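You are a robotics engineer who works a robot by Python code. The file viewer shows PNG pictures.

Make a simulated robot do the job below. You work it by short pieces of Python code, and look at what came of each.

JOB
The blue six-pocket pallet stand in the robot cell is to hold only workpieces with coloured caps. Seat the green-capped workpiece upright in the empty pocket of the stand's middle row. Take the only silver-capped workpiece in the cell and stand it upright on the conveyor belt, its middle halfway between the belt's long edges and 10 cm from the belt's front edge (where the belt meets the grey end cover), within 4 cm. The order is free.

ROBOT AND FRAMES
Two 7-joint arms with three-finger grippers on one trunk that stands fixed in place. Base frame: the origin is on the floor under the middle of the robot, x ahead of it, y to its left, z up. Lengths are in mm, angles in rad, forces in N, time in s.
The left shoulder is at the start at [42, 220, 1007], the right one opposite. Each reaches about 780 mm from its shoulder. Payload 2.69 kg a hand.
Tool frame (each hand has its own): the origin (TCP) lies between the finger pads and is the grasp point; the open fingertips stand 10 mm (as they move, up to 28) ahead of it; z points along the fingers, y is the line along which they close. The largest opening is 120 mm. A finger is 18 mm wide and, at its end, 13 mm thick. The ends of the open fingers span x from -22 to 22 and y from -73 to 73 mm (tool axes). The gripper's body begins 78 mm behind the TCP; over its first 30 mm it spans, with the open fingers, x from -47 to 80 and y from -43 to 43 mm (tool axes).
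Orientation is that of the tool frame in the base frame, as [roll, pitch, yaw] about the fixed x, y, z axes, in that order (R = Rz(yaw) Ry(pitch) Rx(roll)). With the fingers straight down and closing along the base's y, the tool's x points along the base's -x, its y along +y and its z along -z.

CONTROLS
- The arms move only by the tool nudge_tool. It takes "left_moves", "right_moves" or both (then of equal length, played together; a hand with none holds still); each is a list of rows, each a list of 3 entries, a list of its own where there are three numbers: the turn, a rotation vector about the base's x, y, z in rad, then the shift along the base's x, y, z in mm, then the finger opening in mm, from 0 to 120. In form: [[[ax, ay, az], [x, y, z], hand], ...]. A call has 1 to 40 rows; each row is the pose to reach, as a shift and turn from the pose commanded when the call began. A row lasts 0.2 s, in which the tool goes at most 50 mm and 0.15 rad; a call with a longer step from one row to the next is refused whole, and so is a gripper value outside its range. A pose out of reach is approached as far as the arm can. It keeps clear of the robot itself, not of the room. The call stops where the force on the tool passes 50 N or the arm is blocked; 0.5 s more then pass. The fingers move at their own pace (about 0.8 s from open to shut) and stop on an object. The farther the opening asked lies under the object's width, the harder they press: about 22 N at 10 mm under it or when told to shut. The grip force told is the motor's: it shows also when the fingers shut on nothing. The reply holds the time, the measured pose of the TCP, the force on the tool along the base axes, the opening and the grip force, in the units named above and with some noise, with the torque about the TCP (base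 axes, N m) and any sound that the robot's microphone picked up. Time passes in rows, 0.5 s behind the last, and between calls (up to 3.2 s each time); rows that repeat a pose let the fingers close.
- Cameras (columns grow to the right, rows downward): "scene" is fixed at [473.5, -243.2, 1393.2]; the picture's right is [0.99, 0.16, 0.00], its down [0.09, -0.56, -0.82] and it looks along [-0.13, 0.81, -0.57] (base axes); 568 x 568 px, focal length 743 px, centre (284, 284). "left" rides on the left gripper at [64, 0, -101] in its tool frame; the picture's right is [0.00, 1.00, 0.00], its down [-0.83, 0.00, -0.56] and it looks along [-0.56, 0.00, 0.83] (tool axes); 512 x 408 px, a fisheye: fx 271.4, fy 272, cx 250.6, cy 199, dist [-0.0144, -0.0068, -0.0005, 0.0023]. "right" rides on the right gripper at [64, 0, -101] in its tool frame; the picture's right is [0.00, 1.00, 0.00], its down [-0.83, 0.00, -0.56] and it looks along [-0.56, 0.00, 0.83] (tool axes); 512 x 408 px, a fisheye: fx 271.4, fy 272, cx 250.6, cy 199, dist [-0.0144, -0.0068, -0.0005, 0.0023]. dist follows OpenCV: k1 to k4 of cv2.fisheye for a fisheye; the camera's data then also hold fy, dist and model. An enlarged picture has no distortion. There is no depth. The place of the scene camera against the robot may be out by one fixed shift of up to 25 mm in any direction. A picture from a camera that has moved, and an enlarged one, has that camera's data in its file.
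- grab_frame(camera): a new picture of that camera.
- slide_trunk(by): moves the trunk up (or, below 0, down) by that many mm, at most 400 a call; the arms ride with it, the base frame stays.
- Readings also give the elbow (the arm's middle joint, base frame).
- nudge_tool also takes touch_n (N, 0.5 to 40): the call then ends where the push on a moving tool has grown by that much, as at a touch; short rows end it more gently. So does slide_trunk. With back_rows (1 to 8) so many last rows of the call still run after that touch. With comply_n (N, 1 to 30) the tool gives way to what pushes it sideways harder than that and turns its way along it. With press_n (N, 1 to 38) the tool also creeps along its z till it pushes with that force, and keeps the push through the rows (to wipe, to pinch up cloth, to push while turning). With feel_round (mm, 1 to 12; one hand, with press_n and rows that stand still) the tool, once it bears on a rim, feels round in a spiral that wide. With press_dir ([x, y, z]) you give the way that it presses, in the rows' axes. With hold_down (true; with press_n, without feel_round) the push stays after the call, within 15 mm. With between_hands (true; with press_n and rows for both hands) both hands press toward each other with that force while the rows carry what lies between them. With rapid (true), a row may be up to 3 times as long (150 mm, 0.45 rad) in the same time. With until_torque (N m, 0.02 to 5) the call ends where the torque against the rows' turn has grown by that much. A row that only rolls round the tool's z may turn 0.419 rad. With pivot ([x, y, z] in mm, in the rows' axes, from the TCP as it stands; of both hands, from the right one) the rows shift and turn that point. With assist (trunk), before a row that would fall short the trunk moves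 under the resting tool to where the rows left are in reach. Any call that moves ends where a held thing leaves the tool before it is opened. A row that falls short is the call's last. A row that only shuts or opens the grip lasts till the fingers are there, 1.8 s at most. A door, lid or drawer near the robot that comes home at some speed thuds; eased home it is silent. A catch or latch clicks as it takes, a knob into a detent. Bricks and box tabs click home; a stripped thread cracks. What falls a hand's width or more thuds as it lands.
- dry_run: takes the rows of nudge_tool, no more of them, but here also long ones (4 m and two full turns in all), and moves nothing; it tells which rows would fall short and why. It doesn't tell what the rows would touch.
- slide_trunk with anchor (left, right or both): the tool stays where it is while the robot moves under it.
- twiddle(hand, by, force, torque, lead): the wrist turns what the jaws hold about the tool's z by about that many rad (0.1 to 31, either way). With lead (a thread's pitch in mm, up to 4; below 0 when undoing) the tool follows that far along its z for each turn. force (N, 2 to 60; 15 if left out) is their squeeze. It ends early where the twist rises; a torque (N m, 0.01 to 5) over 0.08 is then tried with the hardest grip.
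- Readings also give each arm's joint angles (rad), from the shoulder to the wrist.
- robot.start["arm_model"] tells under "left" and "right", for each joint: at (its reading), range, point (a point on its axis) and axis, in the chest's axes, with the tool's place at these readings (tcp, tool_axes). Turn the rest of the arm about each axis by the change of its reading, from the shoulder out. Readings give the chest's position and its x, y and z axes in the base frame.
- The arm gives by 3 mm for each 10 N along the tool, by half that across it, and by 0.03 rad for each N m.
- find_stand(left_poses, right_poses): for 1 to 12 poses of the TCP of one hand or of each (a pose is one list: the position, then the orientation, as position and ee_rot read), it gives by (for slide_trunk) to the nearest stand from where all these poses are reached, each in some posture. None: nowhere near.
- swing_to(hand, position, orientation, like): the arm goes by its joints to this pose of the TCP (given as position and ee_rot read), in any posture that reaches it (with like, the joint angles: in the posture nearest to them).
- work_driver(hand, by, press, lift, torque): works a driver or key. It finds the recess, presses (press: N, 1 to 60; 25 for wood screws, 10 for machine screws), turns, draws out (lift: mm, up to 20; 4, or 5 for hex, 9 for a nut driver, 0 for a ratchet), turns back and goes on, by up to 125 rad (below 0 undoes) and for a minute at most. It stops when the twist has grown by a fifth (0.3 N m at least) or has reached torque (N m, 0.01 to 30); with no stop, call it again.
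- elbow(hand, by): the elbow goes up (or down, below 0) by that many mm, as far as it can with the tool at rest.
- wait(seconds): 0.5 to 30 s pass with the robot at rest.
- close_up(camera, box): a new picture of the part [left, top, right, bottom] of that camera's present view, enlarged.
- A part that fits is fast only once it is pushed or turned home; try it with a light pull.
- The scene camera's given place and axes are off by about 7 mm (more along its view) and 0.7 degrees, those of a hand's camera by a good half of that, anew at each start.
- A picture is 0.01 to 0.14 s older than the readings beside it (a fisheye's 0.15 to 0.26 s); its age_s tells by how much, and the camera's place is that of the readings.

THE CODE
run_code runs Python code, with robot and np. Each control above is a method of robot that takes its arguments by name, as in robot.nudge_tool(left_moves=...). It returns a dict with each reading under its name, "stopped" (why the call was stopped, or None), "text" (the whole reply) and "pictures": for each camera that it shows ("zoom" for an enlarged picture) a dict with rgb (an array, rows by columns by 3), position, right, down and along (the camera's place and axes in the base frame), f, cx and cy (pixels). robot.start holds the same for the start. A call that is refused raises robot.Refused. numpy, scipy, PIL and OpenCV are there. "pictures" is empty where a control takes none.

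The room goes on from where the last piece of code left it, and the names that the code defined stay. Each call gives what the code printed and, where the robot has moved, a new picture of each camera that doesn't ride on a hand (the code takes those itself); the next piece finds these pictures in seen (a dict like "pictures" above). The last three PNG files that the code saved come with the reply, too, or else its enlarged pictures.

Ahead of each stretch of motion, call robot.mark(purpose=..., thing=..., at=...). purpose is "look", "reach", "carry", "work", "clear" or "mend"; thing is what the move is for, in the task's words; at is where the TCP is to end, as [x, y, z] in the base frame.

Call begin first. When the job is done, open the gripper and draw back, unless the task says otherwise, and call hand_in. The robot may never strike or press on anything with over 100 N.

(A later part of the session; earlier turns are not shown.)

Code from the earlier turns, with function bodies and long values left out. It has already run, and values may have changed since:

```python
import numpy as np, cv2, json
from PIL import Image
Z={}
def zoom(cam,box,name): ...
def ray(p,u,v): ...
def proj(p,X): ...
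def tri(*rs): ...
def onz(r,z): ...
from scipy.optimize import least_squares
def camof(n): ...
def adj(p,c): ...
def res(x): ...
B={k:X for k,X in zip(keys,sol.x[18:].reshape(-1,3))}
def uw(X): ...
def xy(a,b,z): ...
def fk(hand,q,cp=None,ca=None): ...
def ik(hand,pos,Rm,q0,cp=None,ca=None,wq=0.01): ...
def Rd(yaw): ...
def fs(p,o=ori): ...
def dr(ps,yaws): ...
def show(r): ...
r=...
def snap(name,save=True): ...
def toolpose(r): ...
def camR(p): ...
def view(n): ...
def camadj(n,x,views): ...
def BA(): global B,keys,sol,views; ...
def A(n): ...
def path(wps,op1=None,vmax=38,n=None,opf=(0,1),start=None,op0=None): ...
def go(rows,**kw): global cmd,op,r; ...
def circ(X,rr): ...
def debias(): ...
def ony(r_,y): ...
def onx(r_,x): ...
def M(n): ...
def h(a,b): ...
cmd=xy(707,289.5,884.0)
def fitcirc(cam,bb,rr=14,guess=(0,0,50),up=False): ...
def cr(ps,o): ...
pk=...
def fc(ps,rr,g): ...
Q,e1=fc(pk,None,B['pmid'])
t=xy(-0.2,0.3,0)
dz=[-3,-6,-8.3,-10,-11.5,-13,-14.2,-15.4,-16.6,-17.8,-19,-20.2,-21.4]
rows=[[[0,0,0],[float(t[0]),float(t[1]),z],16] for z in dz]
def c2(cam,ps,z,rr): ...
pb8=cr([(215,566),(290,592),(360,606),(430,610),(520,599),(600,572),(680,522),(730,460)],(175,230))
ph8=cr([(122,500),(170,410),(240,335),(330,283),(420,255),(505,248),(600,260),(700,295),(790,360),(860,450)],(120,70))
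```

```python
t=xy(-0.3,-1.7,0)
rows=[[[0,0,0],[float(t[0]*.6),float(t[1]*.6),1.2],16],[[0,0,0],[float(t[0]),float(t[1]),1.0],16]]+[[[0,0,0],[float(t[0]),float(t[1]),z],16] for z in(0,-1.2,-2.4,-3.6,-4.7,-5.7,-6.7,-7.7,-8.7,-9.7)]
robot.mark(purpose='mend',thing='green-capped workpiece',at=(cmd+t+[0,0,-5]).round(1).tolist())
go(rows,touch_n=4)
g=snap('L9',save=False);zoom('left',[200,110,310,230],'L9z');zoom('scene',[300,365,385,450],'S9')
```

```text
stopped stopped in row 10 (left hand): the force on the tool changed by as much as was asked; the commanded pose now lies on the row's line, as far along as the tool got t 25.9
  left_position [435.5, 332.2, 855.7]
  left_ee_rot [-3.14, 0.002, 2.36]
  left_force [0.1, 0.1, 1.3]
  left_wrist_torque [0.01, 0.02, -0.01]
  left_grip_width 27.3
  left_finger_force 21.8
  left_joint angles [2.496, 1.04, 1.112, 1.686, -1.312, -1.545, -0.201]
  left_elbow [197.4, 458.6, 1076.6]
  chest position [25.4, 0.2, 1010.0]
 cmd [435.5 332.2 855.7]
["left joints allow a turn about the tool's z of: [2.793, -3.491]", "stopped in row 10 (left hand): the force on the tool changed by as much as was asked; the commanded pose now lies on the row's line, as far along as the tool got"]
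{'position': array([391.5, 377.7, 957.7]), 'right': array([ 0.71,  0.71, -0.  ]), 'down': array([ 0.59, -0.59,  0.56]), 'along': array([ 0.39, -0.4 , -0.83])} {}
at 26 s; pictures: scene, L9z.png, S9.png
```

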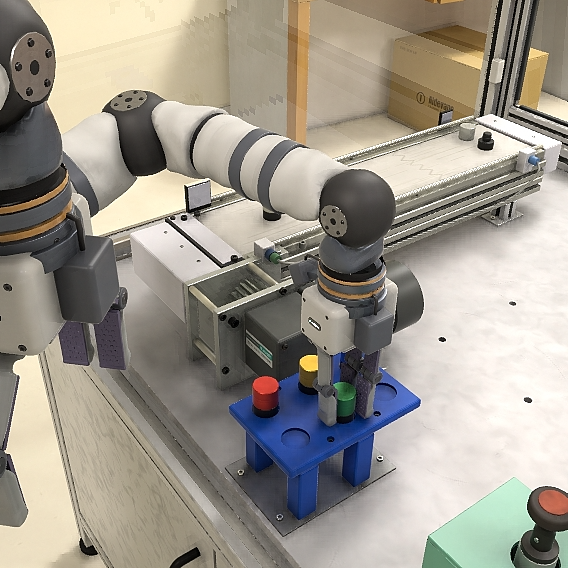

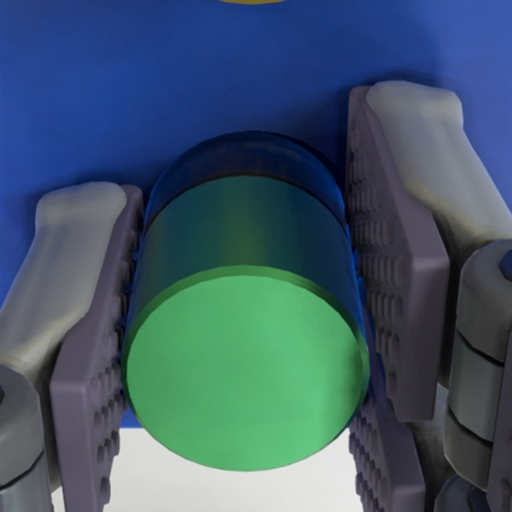

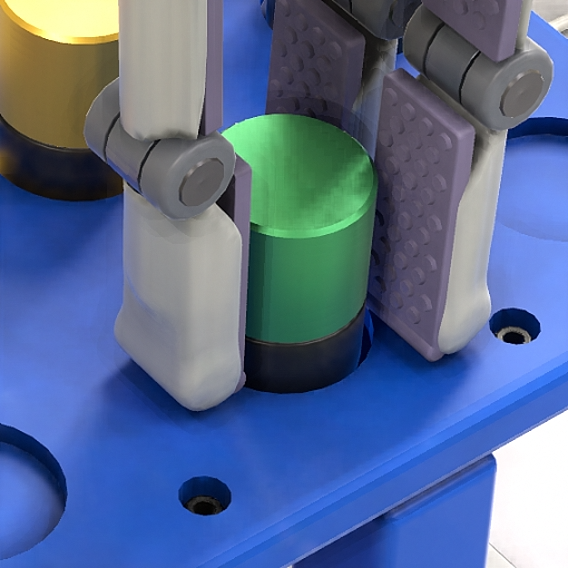

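```python
rel=[[[0,0,0],[0,0,0],56.]]
up=path([cmd+[0,0,45],cmd+[0,3,135]],op0=56,op1=90,opf=(0.35,1))
d=robot.dry_run(left_moves=rel+up)['text'];print(d)
if 'every row' in d:
    robot.mark(purpose='clear',thing='green-capped workpiece',at=(cmd+[0,3,135]).round(1).tolist())
    go(rel+up);r10=r;g=snap('L10')
    zoom('scene',[210,320,430,540],'Sfin');zoom('scene',[170,150,330,310],'Sbelt')
```

```text
every row is in reach
stopped None t 28.3
  left_position [435.9, 335.7, 993.9]
  left_ee_rot [-3.138, 0.0, 2.359]
  left_force [-0.8, -0.1, 0.7]
  left_wrist_torque [0.01, 0.0, -0.03]
  left_grip_width 89.6
  left_finger_force 0.1
  left_joint angles [2.702, 0.908, 1.197, 1.422, -1.166, -1.854, -0.293]
  left_elbow [199.4, 432.7, 1128.9]
  chest position [25.6, 0.2, 1009.8]
 cmd [435.5 335.2 990.7]
["left joints allow a turn about the tool's z of: [2.618, -3.316]"]
{'position': array([ 391.7,  381.9, 1095. ]), 'right': array([ 0.71,  0.7 , -0.  ]), 'down': array([ 0.59, -0.59,  0.55]), 'along': array([ 0.39, -0.4 , -0.83])} {}
at 28 s; pictures: scene, L10.png, Sfin.png, Sbelt.png
```

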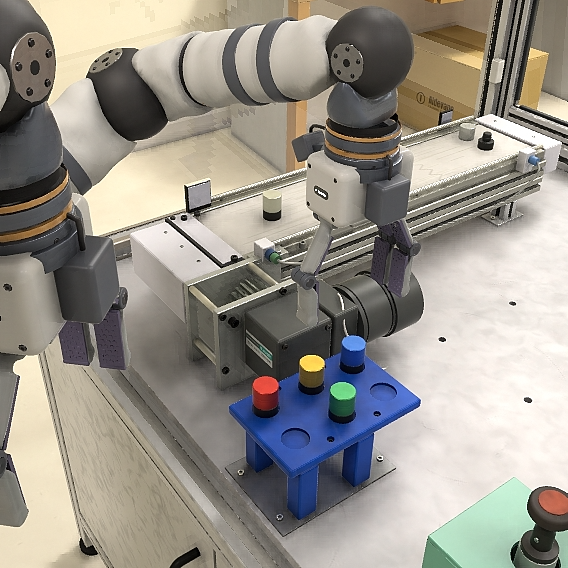

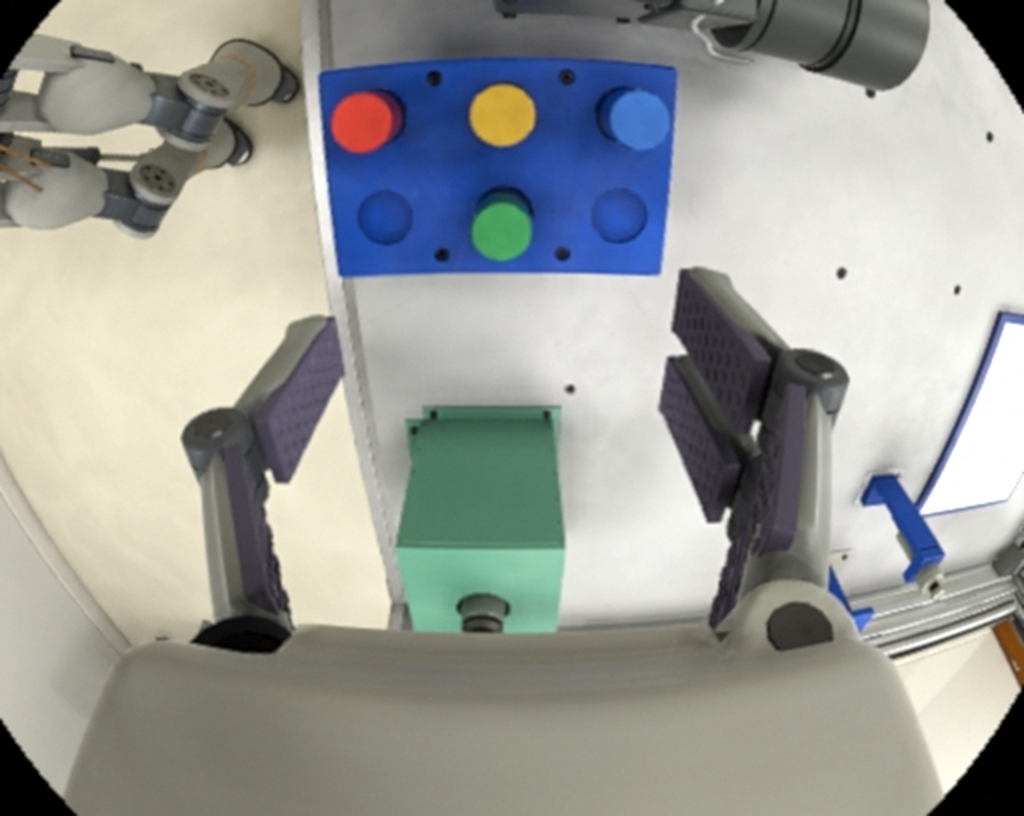

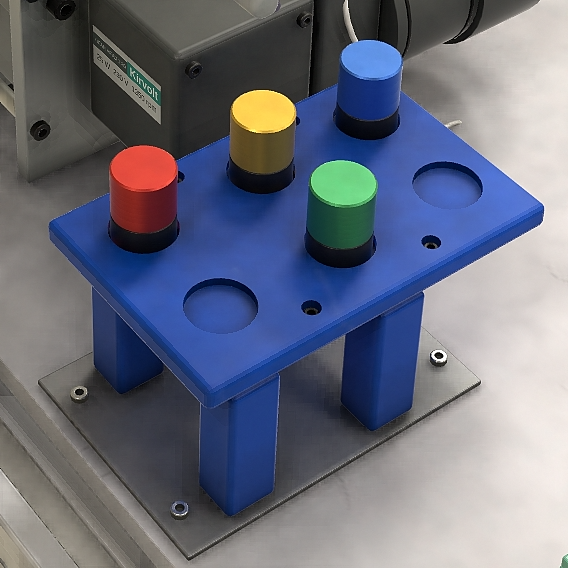

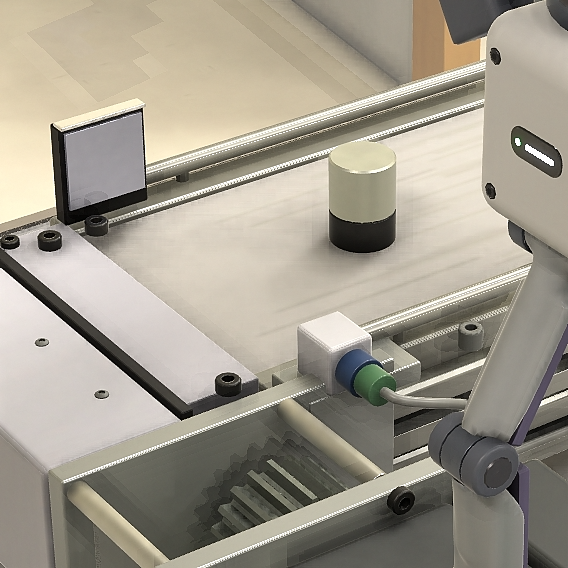

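```python
zb=845.5
sv=uw(onz(ray(A('Sbelt'),362.5,157),zb+38));print('silver',sv)
fr=np.mean([uw(onz(h(*q),zb))[0] for q in((215,200),(240,330),(272,436))])
le=uw(onz(h(510,75),zb))[1];ri=uw(onz(h(440,440),zb))[1]
print('from front edge',sv[0]-fr,'off centre',sv[1]-(le+ri)/2)
zt=B['yellow'][2]
print('green top vs pocket (at the height of the other caps)',uw(onz(ray(A('Sfin'),343.5,182),zt))-uw(B['pmid']))
```

```text
silver [708.33 288.05 883.5 ]
from front edge 101.98983792925094 off centre -2.110794596524329
green top vs pocket (at the height of the other caps) [-0.53  0.04 33.65]
at 28 s; pictures: none, as the robot has not moved
```

Request:
hand_in()

```text
Handed in.
```

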